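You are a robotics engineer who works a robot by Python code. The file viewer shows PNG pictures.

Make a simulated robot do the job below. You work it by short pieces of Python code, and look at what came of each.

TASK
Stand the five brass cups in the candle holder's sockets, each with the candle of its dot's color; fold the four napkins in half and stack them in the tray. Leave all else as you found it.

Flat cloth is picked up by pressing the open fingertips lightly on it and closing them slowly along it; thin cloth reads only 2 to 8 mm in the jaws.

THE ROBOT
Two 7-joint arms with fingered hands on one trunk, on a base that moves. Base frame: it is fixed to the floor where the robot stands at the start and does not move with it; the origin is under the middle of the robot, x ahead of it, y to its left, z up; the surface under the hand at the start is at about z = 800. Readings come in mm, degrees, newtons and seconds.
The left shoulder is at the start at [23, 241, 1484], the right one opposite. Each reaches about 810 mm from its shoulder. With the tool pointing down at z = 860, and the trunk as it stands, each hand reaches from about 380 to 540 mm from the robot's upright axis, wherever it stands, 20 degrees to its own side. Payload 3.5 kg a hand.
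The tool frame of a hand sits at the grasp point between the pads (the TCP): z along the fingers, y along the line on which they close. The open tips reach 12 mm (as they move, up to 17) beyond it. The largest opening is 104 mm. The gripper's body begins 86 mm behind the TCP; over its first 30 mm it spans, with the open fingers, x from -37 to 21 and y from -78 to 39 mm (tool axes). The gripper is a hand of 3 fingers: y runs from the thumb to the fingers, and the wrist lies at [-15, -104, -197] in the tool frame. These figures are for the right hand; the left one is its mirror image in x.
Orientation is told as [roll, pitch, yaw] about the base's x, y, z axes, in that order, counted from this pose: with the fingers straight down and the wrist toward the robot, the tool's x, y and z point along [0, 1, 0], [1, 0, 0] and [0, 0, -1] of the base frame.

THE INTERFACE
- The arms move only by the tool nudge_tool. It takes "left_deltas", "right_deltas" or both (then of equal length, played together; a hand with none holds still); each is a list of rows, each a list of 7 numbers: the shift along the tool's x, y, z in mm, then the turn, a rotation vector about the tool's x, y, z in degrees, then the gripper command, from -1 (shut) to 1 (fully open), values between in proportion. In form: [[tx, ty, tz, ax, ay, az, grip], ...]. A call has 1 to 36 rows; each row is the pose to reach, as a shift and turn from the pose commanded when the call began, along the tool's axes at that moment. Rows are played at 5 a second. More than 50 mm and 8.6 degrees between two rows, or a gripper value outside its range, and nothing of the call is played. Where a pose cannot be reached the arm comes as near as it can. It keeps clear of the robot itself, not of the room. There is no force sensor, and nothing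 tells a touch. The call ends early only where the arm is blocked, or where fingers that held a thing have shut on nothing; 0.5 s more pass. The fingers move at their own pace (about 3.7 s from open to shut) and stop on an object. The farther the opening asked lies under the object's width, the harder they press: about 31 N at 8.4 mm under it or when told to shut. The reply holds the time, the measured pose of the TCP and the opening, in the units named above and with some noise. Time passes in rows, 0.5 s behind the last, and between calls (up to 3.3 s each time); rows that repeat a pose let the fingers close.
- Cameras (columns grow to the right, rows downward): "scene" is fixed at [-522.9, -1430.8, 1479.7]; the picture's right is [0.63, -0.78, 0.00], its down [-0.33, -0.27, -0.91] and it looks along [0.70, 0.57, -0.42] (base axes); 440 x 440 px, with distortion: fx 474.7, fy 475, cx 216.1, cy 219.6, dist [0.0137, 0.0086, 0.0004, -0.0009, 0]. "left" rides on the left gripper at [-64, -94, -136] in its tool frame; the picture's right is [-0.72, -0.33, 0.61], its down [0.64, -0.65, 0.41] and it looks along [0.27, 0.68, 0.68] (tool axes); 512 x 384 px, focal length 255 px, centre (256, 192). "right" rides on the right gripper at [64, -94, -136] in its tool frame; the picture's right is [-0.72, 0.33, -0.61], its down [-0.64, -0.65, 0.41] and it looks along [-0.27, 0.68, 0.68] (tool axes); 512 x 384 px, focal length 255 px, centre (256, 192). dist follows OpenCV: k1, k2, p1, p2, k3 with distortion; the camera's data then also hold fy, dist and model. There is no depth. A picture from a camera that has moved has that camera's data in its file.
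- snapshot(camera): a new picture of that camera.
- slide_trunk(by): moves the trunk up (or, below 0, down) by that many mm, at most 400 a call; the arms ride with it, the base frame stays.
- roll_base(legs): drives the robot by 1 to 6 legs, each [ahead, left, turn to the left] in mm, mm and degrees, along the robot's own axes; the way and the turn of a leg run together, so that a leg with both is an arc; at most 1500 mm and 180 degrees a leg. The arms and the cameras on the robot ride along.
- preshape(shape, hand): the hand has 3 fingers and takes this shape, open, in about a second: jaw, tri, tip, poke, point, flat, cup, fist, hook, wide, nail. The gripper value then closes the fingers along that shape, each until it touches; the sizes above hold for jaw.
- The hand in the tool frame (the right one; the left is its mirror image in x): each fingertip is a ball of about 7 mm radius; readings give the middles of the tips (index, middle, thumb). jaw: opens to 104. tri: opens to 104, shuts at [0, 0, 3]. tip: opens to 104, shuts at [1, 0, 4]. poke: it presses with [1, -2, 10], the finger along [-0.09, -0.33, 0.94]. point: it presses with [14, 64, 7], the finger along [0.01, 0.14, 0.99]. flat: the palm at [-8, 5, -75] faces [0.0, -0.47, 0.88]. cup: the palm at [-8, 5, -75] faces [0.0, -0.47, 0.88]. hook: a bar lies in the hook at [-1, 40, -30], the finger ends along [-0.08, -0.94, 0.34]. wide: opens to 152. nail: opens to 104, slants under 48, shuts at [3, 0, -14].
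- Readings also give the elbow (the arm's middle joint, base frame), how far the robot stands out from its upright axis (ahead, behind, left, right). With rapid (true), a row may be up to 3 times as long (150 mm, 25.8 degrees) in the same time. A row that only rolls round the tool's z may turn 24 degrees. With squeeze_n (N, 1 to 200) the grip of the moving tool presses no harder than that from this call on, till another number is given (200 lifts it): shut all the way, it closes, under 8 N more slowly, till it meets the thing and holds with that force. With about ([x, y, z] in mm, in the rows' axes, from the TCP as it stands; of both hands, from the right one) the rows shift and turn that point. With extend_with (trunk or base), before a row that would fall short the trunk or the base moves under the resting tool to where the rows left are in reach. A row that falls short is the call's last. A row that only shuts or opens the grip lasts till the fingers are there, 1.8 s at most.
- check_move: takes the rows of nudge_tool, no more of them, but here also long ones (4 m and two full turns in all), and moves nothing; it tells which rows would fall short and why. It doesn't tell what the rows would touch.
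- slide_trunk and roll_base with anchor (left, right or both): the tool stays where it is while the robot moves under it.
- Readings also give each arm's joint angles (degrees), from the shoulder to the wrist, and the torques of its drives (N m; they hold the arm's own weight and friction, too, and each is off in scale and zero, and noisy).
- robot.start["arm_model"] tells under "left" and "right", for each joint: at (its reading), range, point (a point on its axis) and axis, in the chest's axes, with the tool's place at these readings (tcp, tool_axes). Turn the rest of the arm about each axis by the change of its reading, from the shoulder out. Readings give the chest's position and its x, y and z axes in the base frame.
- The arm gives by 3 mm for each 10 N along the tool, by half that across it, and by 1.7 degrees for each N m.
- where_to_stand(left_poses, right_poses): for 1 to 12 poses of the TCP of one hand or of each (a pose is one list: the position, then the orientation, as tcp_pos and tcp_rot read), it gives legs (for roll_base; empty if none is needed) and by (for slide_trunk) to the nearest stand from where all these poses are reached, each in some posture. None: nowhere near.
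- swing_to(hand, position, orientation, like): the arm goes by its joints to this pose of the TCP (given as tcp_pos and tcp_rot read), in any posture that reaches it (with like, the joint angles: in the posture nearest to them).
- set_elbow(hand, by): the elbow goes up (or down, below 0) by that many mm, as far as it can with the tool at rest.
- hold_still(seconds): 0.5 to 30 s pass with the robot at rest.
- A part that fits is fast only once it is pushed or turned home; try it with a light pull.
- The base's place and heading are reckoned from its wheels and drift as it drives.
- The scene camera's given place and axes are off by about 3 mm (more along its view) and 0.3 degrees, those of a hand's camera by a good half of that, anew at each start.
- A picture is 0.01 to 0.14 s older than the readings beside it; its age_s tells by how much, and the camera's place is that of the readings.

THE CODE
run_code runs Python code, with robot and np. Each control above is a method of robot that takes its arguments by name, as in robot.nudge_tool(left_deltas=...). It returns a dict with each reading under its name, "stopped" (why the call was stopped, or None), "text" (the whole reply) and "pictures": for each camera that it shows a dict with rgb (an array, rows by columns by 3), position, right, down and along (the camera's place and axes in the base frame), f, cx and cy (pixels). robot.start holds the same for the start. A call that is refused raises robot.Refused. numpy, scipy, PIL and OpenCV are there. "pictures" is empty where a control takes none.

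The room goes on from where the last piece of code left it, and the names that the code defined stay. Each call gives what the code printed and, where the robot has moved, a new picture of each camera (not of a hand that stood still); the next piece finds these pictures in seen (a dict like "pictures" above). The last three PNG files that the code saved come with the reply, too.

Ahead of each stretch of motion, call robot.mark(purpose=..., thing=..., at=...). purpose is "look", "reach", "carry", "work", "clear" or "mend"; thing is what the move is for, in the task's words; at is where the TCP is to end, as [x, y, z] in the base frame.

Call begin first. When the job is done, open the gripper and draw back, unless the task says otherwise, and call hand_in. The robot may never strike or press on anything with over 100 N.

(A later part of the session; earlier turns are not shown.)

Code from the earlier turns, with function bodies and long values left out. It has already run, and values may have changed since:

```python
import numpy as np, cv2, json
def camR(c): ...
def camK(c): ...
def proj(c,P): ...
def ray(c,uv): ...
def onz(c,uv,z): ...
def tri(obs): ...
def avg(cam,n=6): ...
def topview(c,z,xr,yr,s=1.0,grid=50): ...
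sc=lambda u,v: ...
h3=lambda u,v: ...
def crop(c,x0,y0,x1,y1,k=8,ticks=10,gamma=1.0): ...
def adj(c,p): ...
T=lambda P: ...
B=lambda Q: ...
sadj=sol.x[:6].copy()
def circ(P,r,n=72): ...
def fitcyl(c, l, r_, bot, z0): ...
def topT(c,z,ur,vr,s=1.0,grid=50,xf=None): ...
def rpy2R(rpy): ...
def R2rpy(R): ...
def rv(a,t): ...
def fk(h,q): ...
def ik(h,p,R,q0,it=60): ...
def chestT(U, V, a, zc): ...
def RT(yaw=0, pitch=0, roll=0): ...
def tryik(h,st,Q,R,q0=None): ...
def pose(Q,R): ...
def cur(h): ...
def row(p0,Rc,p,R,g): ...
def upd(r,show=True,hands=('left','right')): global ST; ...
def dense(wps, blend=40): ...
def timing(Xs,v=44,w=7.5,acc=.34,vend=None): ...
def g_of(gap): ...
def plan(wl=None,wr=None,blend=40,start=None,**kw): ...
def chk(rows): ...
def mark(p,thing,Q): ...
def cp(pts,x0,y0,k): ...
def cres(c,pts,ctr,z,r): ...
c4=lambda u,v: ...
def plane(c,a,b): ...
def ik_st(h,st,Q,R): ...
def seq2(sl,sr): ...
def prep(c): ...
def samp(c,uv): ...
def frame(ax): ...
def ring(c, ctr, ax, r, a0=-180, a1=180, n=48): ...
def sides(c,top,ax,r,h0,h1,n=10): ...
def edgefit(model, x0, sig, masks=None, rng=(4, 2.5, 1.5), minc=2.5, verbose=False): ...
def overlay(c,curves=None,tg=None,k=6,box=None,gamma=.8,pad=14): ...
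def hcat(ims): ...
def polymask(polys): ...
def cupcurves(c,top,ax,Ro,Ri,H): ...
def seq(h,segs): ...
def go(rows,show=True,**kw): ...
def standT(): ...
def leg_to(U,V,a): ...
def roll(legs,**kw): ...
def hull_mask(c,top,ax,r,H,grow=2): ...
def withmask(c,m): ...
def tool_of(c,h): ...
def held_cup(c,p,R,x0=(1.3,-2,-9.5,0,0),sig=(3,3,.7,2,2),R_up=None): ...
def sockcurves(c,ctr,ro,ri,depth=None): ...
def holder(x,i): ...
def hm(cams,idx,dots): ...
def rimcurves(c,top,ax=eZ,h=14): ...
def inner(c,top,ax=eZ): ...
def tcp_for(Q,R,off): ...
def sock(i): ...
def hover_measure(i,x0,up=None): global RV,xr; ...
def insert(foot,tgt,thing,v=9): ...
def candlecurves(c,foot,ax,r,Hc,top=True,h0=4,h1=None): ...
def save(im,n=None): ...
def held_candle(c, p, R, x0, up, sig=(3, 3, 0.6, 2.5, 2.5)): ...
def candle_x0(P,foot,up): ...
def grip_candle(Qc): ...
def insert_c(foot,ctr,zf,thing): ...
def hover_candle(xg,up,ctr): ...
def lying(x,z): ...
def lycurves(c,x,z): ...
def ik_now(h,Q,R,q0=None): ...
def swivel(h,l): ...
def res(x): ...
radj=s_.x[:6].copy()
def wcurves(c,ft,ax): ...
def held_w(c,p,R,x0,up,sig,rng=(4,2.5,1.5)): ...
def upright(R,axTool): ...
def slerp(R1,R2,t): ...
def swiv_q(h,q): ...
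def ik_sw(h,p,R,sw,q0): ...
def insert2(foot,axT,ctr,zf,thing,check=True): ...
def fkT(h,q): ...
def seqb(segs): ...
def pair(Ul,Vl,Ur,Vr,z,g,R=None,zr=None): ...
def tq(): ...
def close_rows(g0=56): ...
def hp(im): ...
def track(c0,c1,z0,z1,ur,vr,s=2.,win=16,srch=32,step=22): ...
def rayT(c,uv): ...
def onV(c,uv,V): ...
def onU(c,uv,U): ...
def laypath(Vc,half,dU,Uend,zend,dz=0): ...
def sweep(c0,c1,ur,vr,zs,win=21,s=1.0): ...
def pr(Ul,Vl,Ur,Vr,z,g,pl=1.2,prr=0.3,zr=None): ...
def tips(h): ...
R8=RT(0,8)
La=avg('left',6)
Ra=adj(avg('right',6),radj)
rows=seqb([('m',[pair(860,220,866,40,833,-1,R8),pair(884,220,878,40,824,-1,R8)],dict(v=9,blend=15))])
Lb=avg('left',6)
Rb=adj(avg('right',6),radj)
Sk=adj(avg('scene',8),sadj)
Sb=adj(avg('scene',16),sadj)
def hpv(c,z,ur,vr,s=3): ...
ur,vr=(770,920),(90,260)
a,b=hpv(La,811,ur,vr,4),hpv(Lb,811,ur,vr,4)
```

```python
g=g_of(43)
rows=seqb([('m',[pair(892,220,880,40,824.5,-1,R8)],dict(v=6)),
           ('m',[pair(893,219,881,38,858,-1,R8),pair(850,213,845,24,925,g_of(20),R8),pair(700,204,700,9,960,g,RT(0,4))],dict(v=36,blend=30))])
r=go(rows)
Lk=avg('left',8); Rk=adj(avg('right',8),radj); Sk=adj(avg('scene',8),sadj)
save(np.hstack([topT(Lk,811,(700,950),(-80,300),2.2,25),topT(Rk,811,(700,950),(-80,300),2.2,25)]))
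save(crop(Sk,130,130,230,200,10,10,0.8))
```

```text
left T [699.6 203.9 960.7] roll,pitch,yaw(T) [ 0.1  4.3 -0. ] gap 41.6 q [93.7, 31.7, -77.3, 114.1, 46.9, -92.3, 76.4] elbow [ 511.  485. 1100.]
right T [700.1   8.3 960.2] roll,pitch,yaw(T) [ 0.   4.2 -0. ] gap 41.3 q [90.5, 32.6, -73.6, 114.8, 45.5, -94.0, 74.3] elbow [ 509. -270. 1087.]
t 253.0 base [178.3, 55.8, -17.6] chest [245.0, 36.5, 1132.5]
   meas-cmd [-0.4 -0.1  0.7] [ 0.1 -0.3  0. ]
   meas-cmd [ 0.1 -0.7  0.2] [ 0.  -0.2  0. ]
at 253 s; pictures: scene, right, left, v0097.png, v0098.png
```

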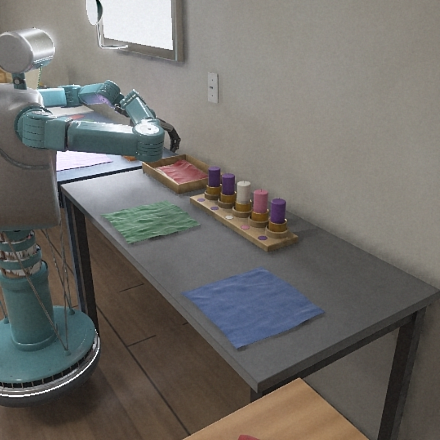

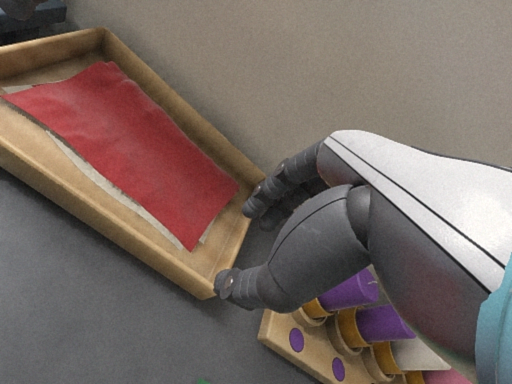

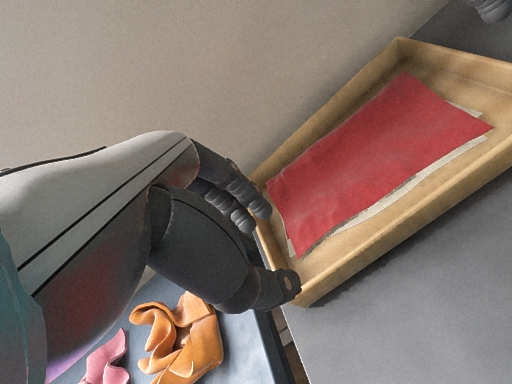

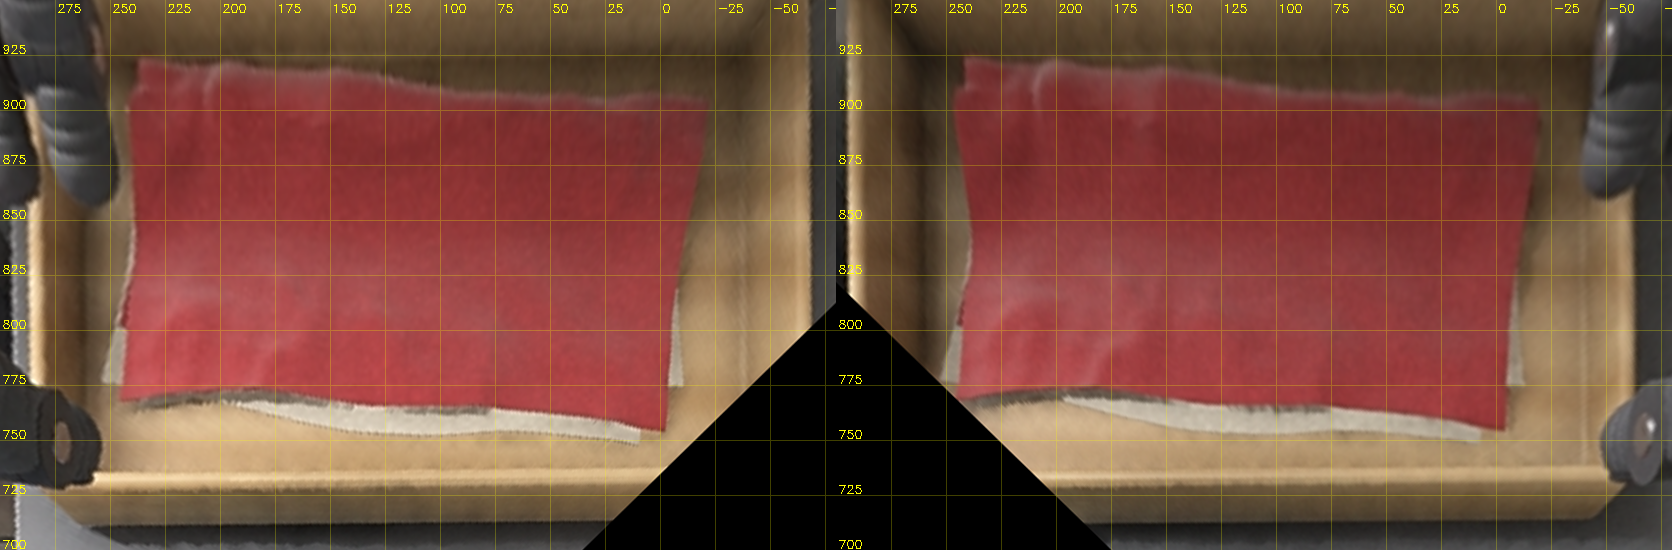

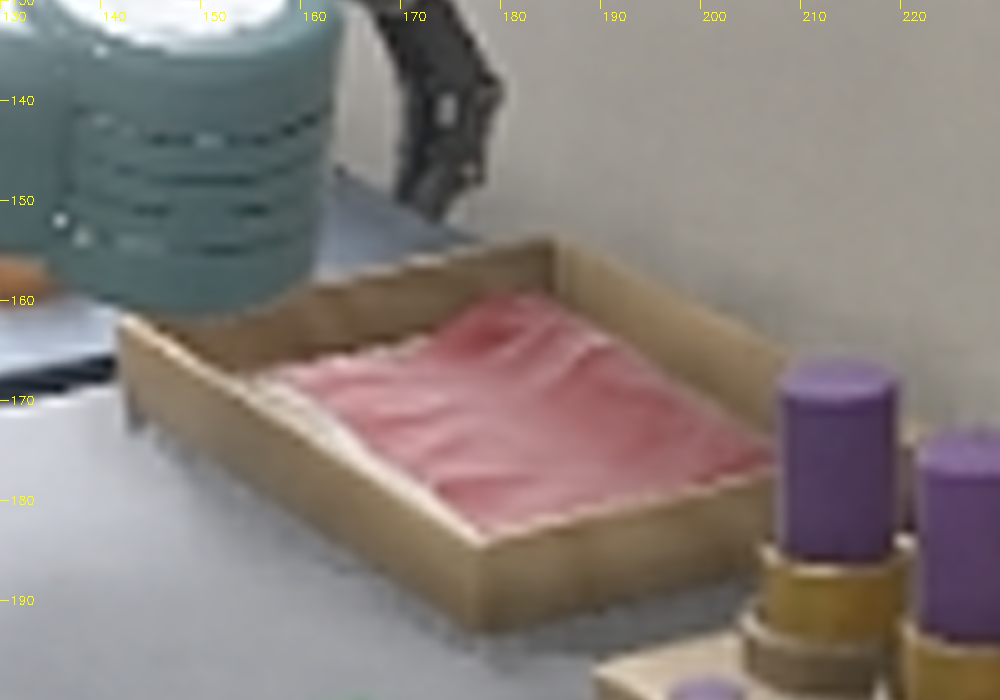

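```python
mark('reach','green napkin',[535,-206,895])
r=roll([leg_to(80,-206,0)])
g=g_of(43)
rows=seqb([('m',[pair(575,-109,575,-304,925,g,RT(0,2)),pair(535,-109,535,-304,892,g,RT(0,0.4))],dict(v=40))])
r=go(rows)
Lk=avg('left',5); Rk=adj(avg('right',5),radj)
save(np.hstack([topT(Lk,804,(440,700),(-365,-45),2.6,25),topT(Rk,804,(440,700),(-365,-45),2.6,25)]))
```

```text
left T [ 627.6 -105.   960.5] roll,pitch,yaw(T) [0.2 4.2 0.1] gap 41.9 q [93.7, 31.7, -77.3, 114.1, 47.0, -92.3, 76.3] elbow [ 438.  176. 1100.]
right T [ 628.5 -300.1  960.1] roll,pitch,yaw(T) [0.  4.2 0.2] gap 41.5 q [90.5, 32.5, -73.6, 114.8, 45.5, -94.0, 74.3] elbow [ 438. -579. 1087.]
t 255.4 base [16.2, -217.7, -17.1] chest [82.8, -237.7, 1132.6]
stand [  81.3 -202.6    0.5] stands out [610.0, 240.0, 440.0, 450.0]
left T [ 535.2 -108.8  891.9] roll,pitch,yaw(T) [-0.   0.6  0.1] gap 41.9 q [85.2, 33.8, -82.9, 130.8, 40.8, -98.8, 89.7] elbow [ 425.  184. 1059.]
right T [ 534.3 -304.1  892. ] roll,pitch,yaw(T) [0.  0.6 0.2] gap 41.5 q [81.6, 36.3, -79.1, 132.6, 39.5, -100.1, 87.0] elbow [ 420. -596. 1047.]
t 257.1 base [16.0, -218.1, -17.1] chest [82.7, -237.8, 1132.4]
   meas-cmd [ 0.2  0.2 -0.1] [ 0.  -0.2  0.1]
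   meas-cmd [-0.7 -0.1  0. ] [ 0.  -0.2  0.2]
at 257 s; pictures: scene, right, left, v0099.png
```

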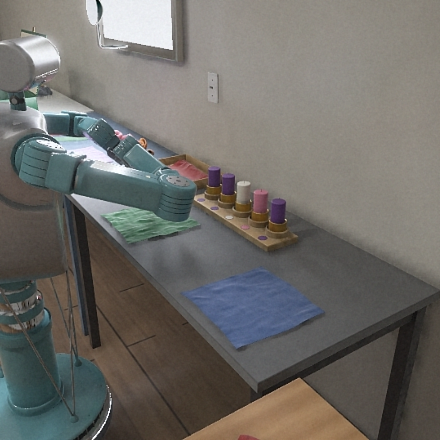

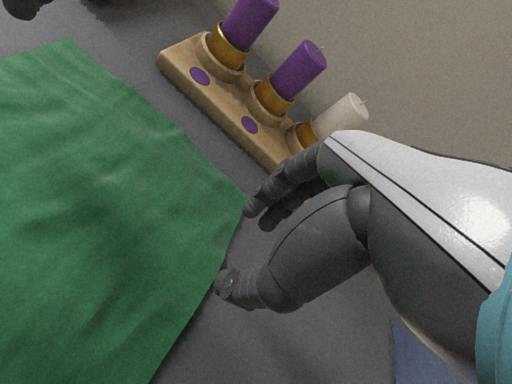

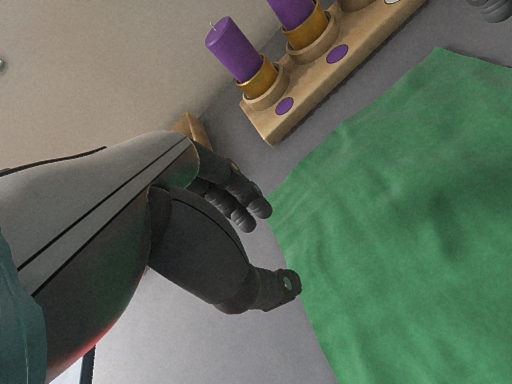

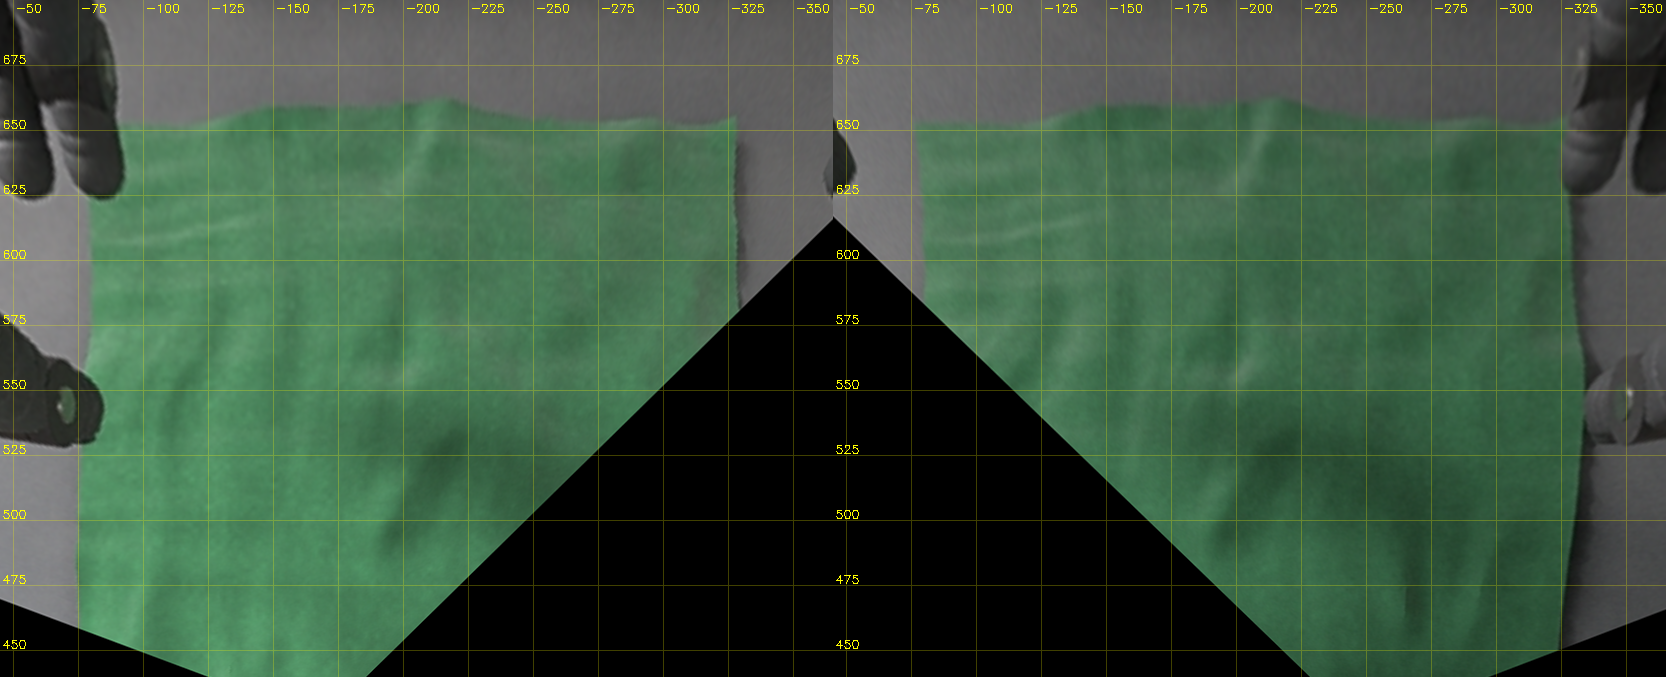

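```python
g=g_of(43)
mark('reach','green napkin',[514,-202,809])
rows=seqb([('m',[pr(513.5,-104,515,-300,845,g,0.3,0.3),pr(513.5,-104,515,-300,808.8,g,0.3,0.3)],dict(v=30,vend=.15,blend=25))])
r=go(rows); print(tips('left'),tips('right'))
L0=avg('left',4); R0=adj(avg('right',4),radj)
```

```text
left T [ 513.5 -104.2  811.7] roll,pitch,yaw(T) [-0.   0.6  0.1] gap 42.5 q [76.4, 35.2, -92.2, 130.3, 26.4, -93.6, 93.7] elbow [ 406.  191. 1017.]
right T [ 515.2 -299.9  811.9] roll,pitch,yaw(T) [0.  0.6 0.3] gap 42.1 q [73.0, 36.1, -88.6, 130.6, 25.1, -94.6, 91.0] elbow [ 403. -595. 1006.]
t 259.0 base [15.9, -218.1, -17.1] chest [81.9, -237.6, 1132.4]
   meas-cmd [ 0.  -0.2  2.9] [ 0.  -0.3  0.1]
   meas-cmd [0.2 0.1 3.1] [ 0.  -0.3  0.3]
[[ 541.9 -109.9  808.3]
 [ 541.3  -92.9  807.4]
 [ 484.9 -104.2  808.5]] [[ 545.  -293.7  807.7]
 [ 543.6 -310.5  808.3]
 [ 485.1 -300.2  807.7]]
at 259 s; pictures: scene, right, left
```

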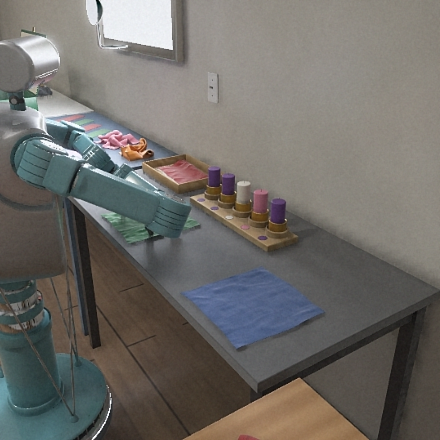

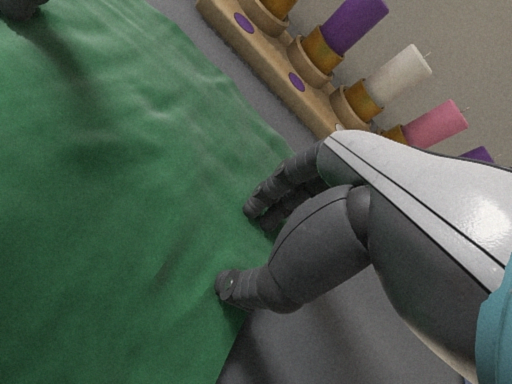

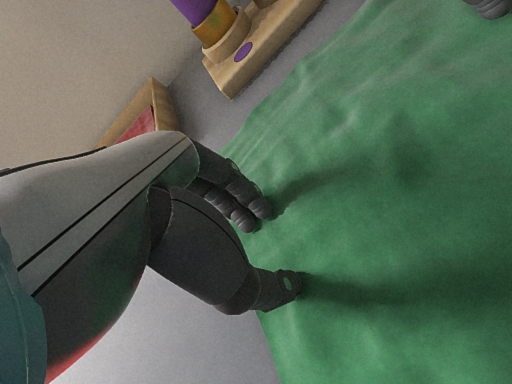

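```python
mark('work','green napkin',[514,-202,809])
r=go(seqb([('g',-1),('w',1)]),squeeze_n=7)
print(tips('left'),tips('right'))
L1=avg('left',4); R1=adj(avg('right',4),radj)
save(np.hstack([crop(L1,150,100,450,384,2.8,20,.7),crop(R1,62,100,362,384,2.8,20,.7)]))
save(np.vstack([np.hstack([topT(a,804,(450,680),(-360,-40),2.4,25),topT(b,804,(450,680),(-360,-40),2.4,25)]) for a,b in((L0,R0),(L1,R1))]))
```

```text
left T [ 512.7 -104.6  811.3] roll,pitch,yaw(T) [-0.2  0.5 -0. ] gap 2.9 q [76.3, 35.2, -92.1, 130.3, 26.5, -93.4, 93.7] elbow [ 406.  191. 1017.]
right T [ 513.1 -299.   811.5] roll,pitch,yaw(T) [0.1 0.1 0.3] gap 0.3 q [73.0, 36.0, -88.4, 130.7, 25.7, -94.6, 90.9] elbow [ 403. -595. 1005.]
t 262.7 base [15.9, -218.1, -17.1] chest [81.8, -237.5, 1132.2]
   meas-cmd [-0.8 -0.6  2.5] [-0.2 -0.2 -0. ]
   meas-cmd [-1.9  1.   2.7] [0.1 0.2 0.3]
[[ 509.7 -110.7  809.4]
 [ 516.1  -93.4  807.4]
 [ 499.5 -105.1  809.1]] [[ 507.4 -294.9  809.6]
 [ 510.6 -309.8  808.5]
 [ 495.7 -300.1  809. ]]
at 263 s; pictures: scene, right, left, v0100.png, v0101.png
```

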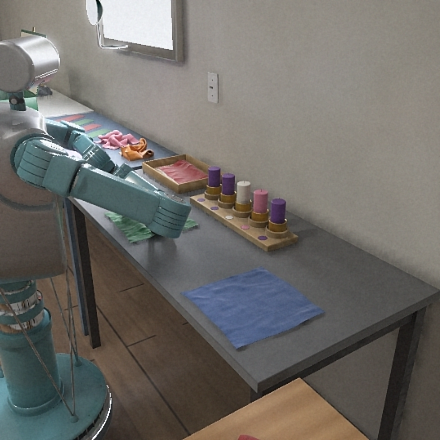

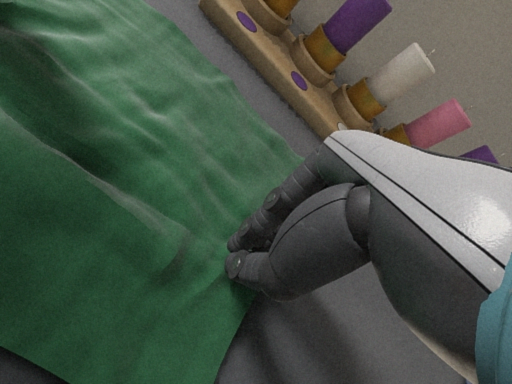

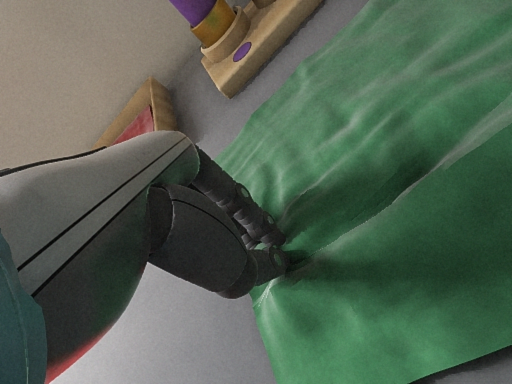

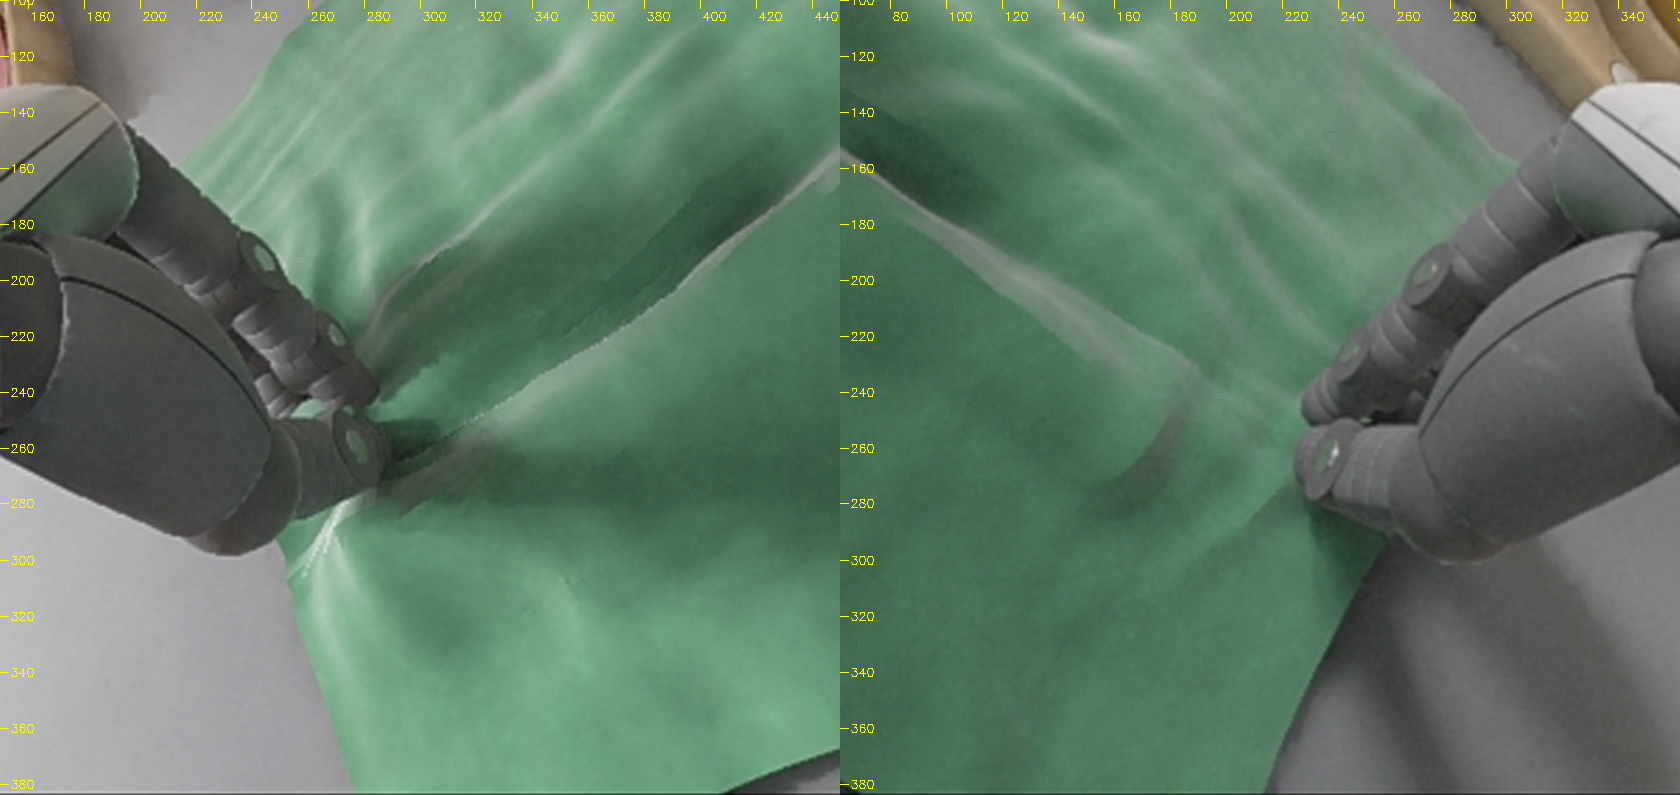

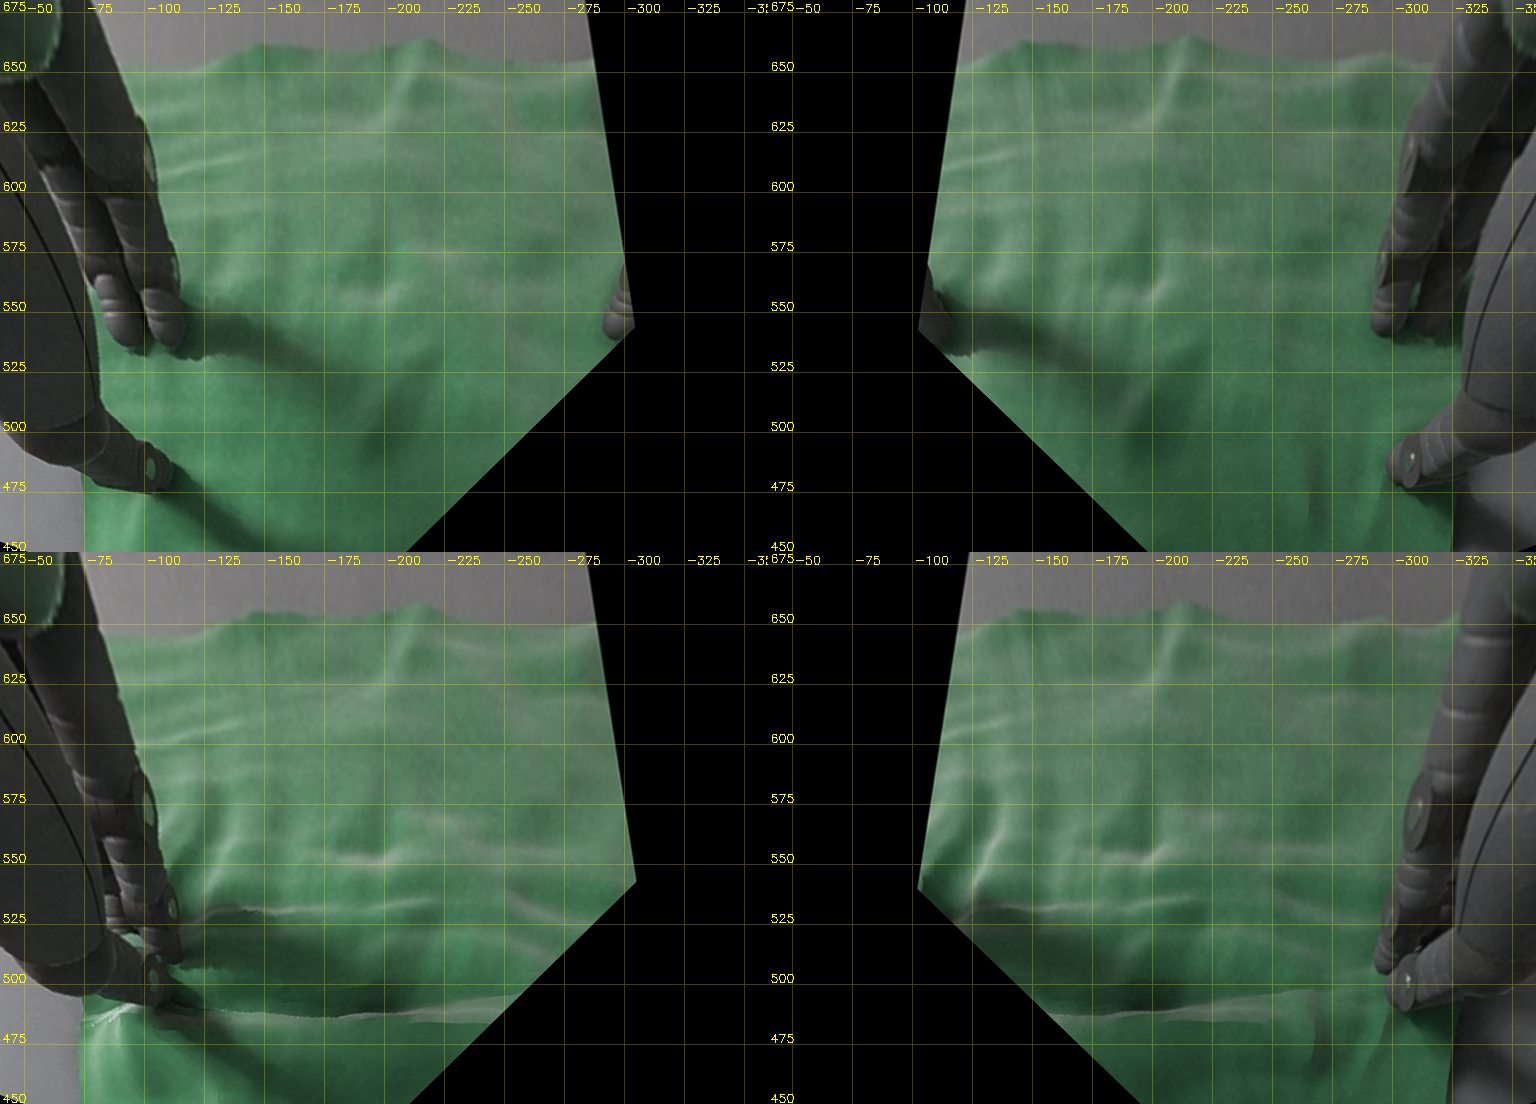

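```python
mark('carry','green napkin',[514,-202,842])
rows=seqb([('m',[pr(513.5,-104,515,-300,842,-1,0.3,0.3)],dict(v=12,acc=.25))])
r=go(rows); print(tips('left'),tips('right'))
L2=avg('left',10); R2=adj(avg('right',10),radj)
save(np.hstack([crop(L2,112,60,512,384,2.1,20,.7),crop(R2,0,60,400,384,2.1,20,.7)]))
save(np.hstack([topT(L2,804,(395,680),(-350,-50),2.7,25),topT(R2,804,(395,680),(-350,-50),2.7,25)]))
```

```text
STOPPED: stopped in row 6 (right hand): the held thing left the tool; the commanded pose is now the measured one 
 t: 264.1
left_tcp_pos: [457.9, -254.5, 838.4]
left_tcp_rot: [-0.1, -0.5, -17.6]
left_finger_gap: 0.0
left_shape: jaw
left_fingertips: [[-5.6, 2.4, 4.3], [11.5, 2.3, 4.1], [-1.1, -9.6, 2.6]]
left_joint angles: [78.6, 35.3, -88.8, 132.7, 30.8, -96.6, 92.8]
left_joint torques: [9.49, 0.03, 3.94, 2.46, -0.71, -0.1, 0.0]
left_elbow: [450.0, 58.0, 1028.0]
right_tcp_pos: [399.4, -441.7, 838.8]
right_tcp_rot: [0.0, -0.2, -17.4]
right_finger_gap: 1.3
right_shape: jaw
right_fingertips: [[5.8, -1.7, 1.9], [-9.9, 0.0, 3.2], [-0.3, -11.1, 2.8]]
right_joint angles: [75.2, 36.0, -85.2, 133.1, 29.8, -98.1, 90.2]
right_joint torques: [9.93, 0.11, 5.13, 2.44, -0.51, 0.06, 0.03]
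right_elbow: [209.0, -690.0, 1016.0]
left joints allow a turn about the tool's z of: [250.0, -70.0]
right joints allow a turn about the tool's z of: [70.0, -250.0]
trunk travel left (down, up): [-226.0, 528.0]
robot x, y, heading: [16.0, -218.1, -17.1]
stands out: [480.0, 240.0, 450.0, 460.0]
chest position: [82.8, -237.8, 1132.1]
chest axes: [[0.9367, -0.2912, -0.1942], [0.2968, 0.9549, 0.0], [0.1855, -0.0576, 0.981]]
stopped in row 6 (right hand): the held thing left the tool; the commanded pose is now the measured one
left T [ 513.4 -104.1  838.4] roll,pitch,yaw(T) [-0.1  0.5 -0. ] gap 0.0 q [78.6, 35.3, -88.8, 132.7, 30.8, -96.6, 92.8] elbow [ 411.  191. 1028.]
right T [ 514.3 -300.3  838.8] roll,pitch,yaw(T) [0.  0.2 0.2] gap 1.3 q [75.2, 36.0, -85.2, 133.1, 29.8, -98.1, 90.2] elbow [ 408. -595. 1016.]
t 264.1 base [16.0, -218.1, -17.1] chest [82.8, -237.8, 1132.1]
   meas-cmd [-0.1 -0.1 -3.6] [-0.1 -0.2 -0. ]
   meas-cmd [-0.7 -0.3 -3.2] [-0.   0.1  0.2]
[[ 515.9 -109.7  834.1]
 [ 515.8  -92.6  834.3]
 [ 503.8 -105.2  835.7]] [[ 512.5 -294.5  836.9]
 [ 514.3 -310.2  835.6]
 [ 503.2 -300.6  836. ]]
at 264 s; pictures: scene, right, left, v0102.png, v0103.png
```

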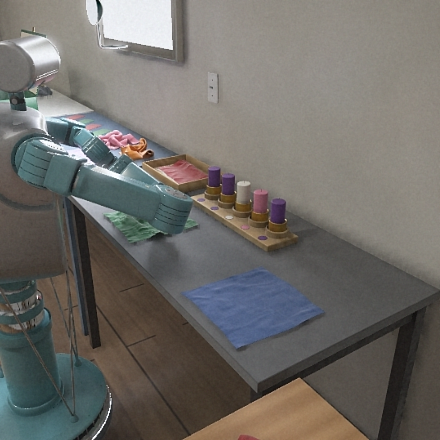

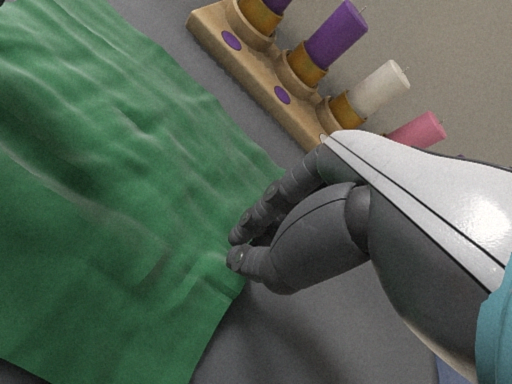

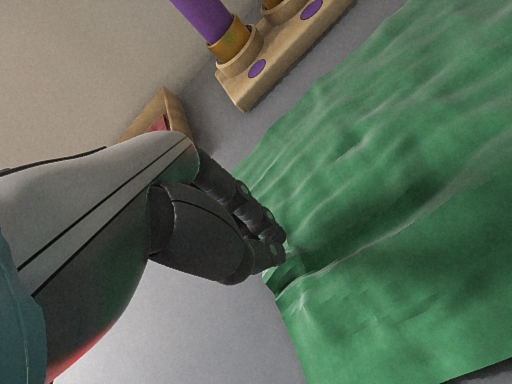

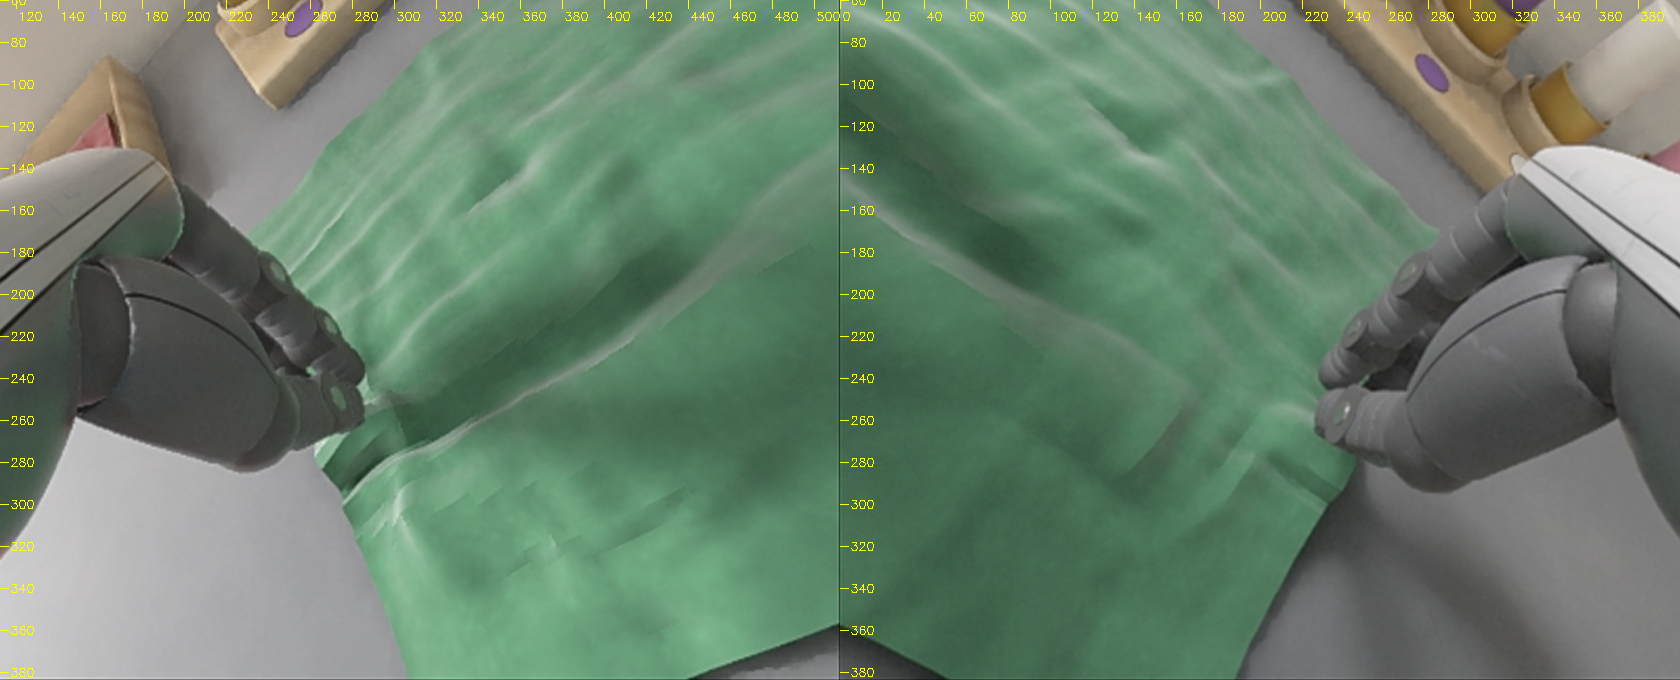

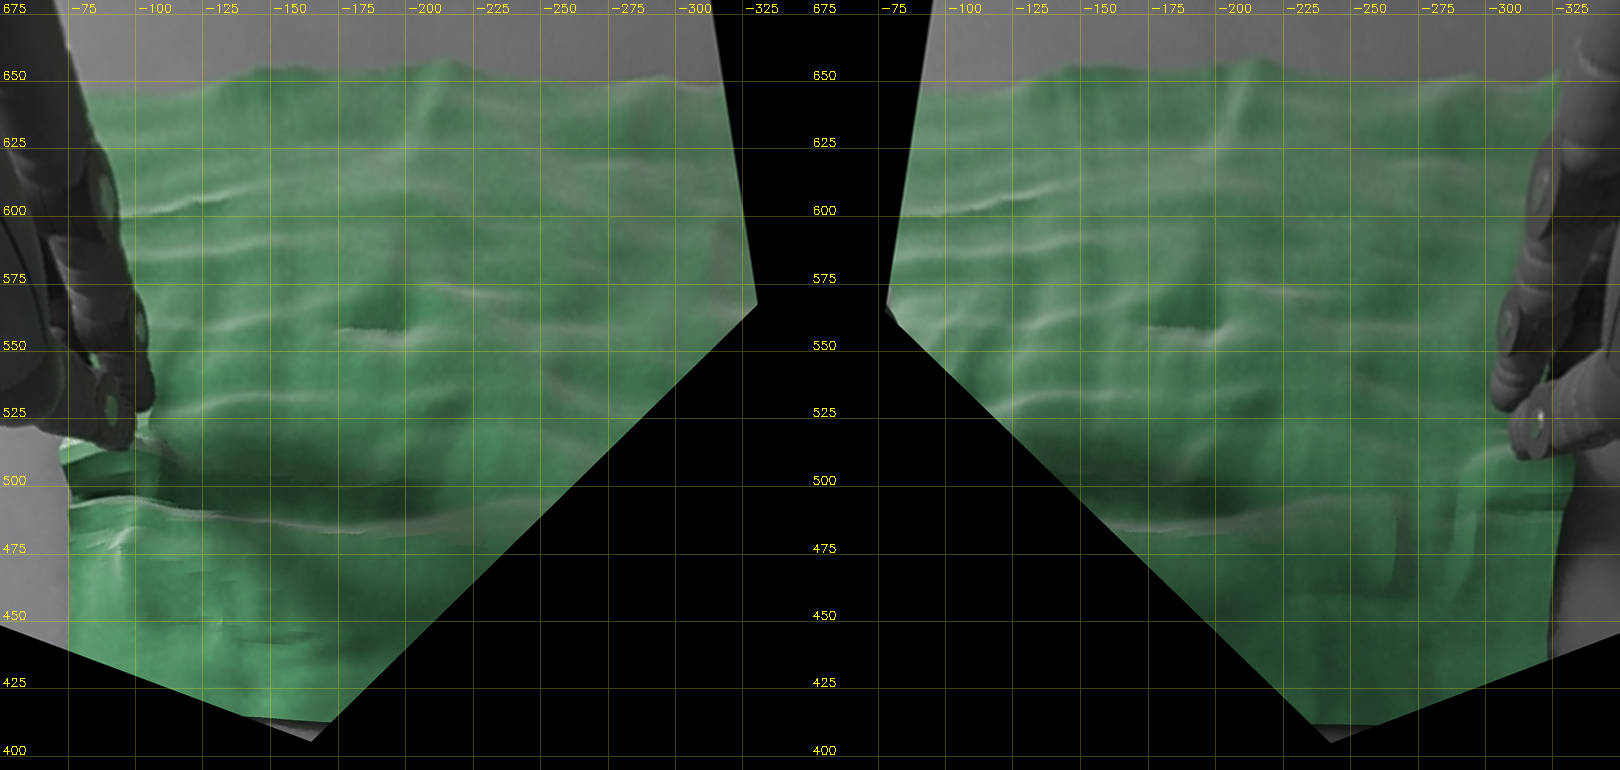

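```python
L2=avg('left',16); R2=adj(avg('right',16),radj); S2=adj(avg('scene',12),sadj)
Z,C=sweep(L2,R2,(420,600),(-290,-110),np.arange(796,830,.5),15)
print('   ',np.arange(-110,-290,-12)-6)
for i in range(4,180,6): print(600-i,np.where(C[i,6::12]>.6,Z[i,6::12]-800,-1).round().astype(int))
save(np.hstack([crop(L2,240,200,380,340,6,10,.7),crop(R2,130,200,270,340,6,10,.7)]))
save(np.hstack([topT(L1,804,(450,560),(-160,-60),7,10),topT(L2,804,(450,560),(-160,-60),7,10)]))
save(np.hstack([topT(R1,804,(450,560),(-345,-245),7,10),topT(R2,804,(450,560),(-345,-245),7,10)]))
print(T(L1['position']),T(L2['position']),T(R1['position']),T(R2['position']))
```

```text
[-116 -128 -140 -152 -164 -176 -188 -200 -212 -224 -236 -248 -260 -272 -284]
596 [ 2  4 12  6  6 13  6 14  4  4  2  8 26  8  1]
590 [ 8  8  9 12  6 18 22  6  5  4  4  7  7  3  3]
584 [12  2  8 11  6  8 26  6  5  4  4  4  4  0  3]
578 [10  2 10  6  6 24 30  7  7  2 10  4  4  0  6]
572 [ 7  4  3  6  6 10 10  6  6  4 10  4  4  2  3]
566 [6 4 7 9 8 8 6 6 9 3 4 4 2 4 3]
560 [6 5 8 8 8 8 4 6 8 9 9 4 4 4 5]
554 [ 8  6  8 10  8  8  8  7 11  7  7  8  2  2  4]
548 [ 7  6 10  6  8  8  6  7  9  8  8  7  6  7  6]
542 [ 4  8  8  6  7  9 11 10 13  8  7  8  6  2  4]
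536 [14  8 10  4  8  8  8 10 13  6  7  8  4  4  2]
530 [15 10 12  6  8  8 10 13 13  8  8  8  2 -1  4]
524 [-1  8 10  8  8  8  8 14 12  6  6  6  4 -1 28]
518 [-1 -1 -1  8  8 18  7 10  8  6  6  6  8 -1 -1]
512 [-1 -1 -1 27  8  3  7 10  5  4  6  6 -1 -1 -1]
506 [-1 -1 -1 -1  4  3  8 12  4  5  6 -4 -1 -1 -1]
500 [-1 -1 -1 -1 -1  4 10 10  2  5  6  3 16 -1 -1]
494 [-1 -1 -1 -1 -4 -4 12 14  6  6 16 -1 -1 -1 -1]
488 [-1 -1 -1 26 -4  2  8  8 10 10 -1 -1 -1 -1 -1]
482 [-1 -1 -1 -1 -2  8 10 12 11 14 -1 -1 -1 -1 -1]
476 [-1 -1 -1 -1 -1 13 10 12 12 -1 -1 -1 -1 -1 -1]
470 [-1 -1 -1 -1 -4  2 29 26 -1 -1 -1 -1 -1 -1 -1]
464 [-1 -1 -1 -1 -1 -1 10 30 -1 -1 -1 -1 -1 -1 -1]
458 [-1 -1 -1 -1 -1 -1 -1 -1 -1 -1 -1 -1 -1 -1 -1]
452 [-1 -1 -1 -1 -1 -1 -1 -1 -1 -1 -1 -1 -1 -1 -1]
446 [-1 -1 -1 -1 -1 -1 -1 -1 -1 -1 -1 -1 -1 -1 -1]
440 [-1 -1 -1 -1 -1 -1 -1 -1 -1 -1 -1 -1 -1 -1 -1]
434 [-1 -1 -1 -1 -1 -1 -1 -1 -1 -1 -1 -1 -1 -1 -1]
428 [-1 -1 -1 -1 -1 -1 -1 -1 -1 -1 -1 -1 -1 -1 -1]
422 [-1 -1 -1 -1 -1 -1 -1 -1 -1 -1 -1 -1 -1 -1 -1]
[ 417.51629958 -167.91566212  946.6       ] [ 418.37417118 -167.64352922  973.9       ] [ 417.97460275 -238.39371151  947.73338568] [ 419.00774517 -239.01143508  974.93580955]
at 264 s; pictures: v0104.png, v0105.png, v0106.png
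```

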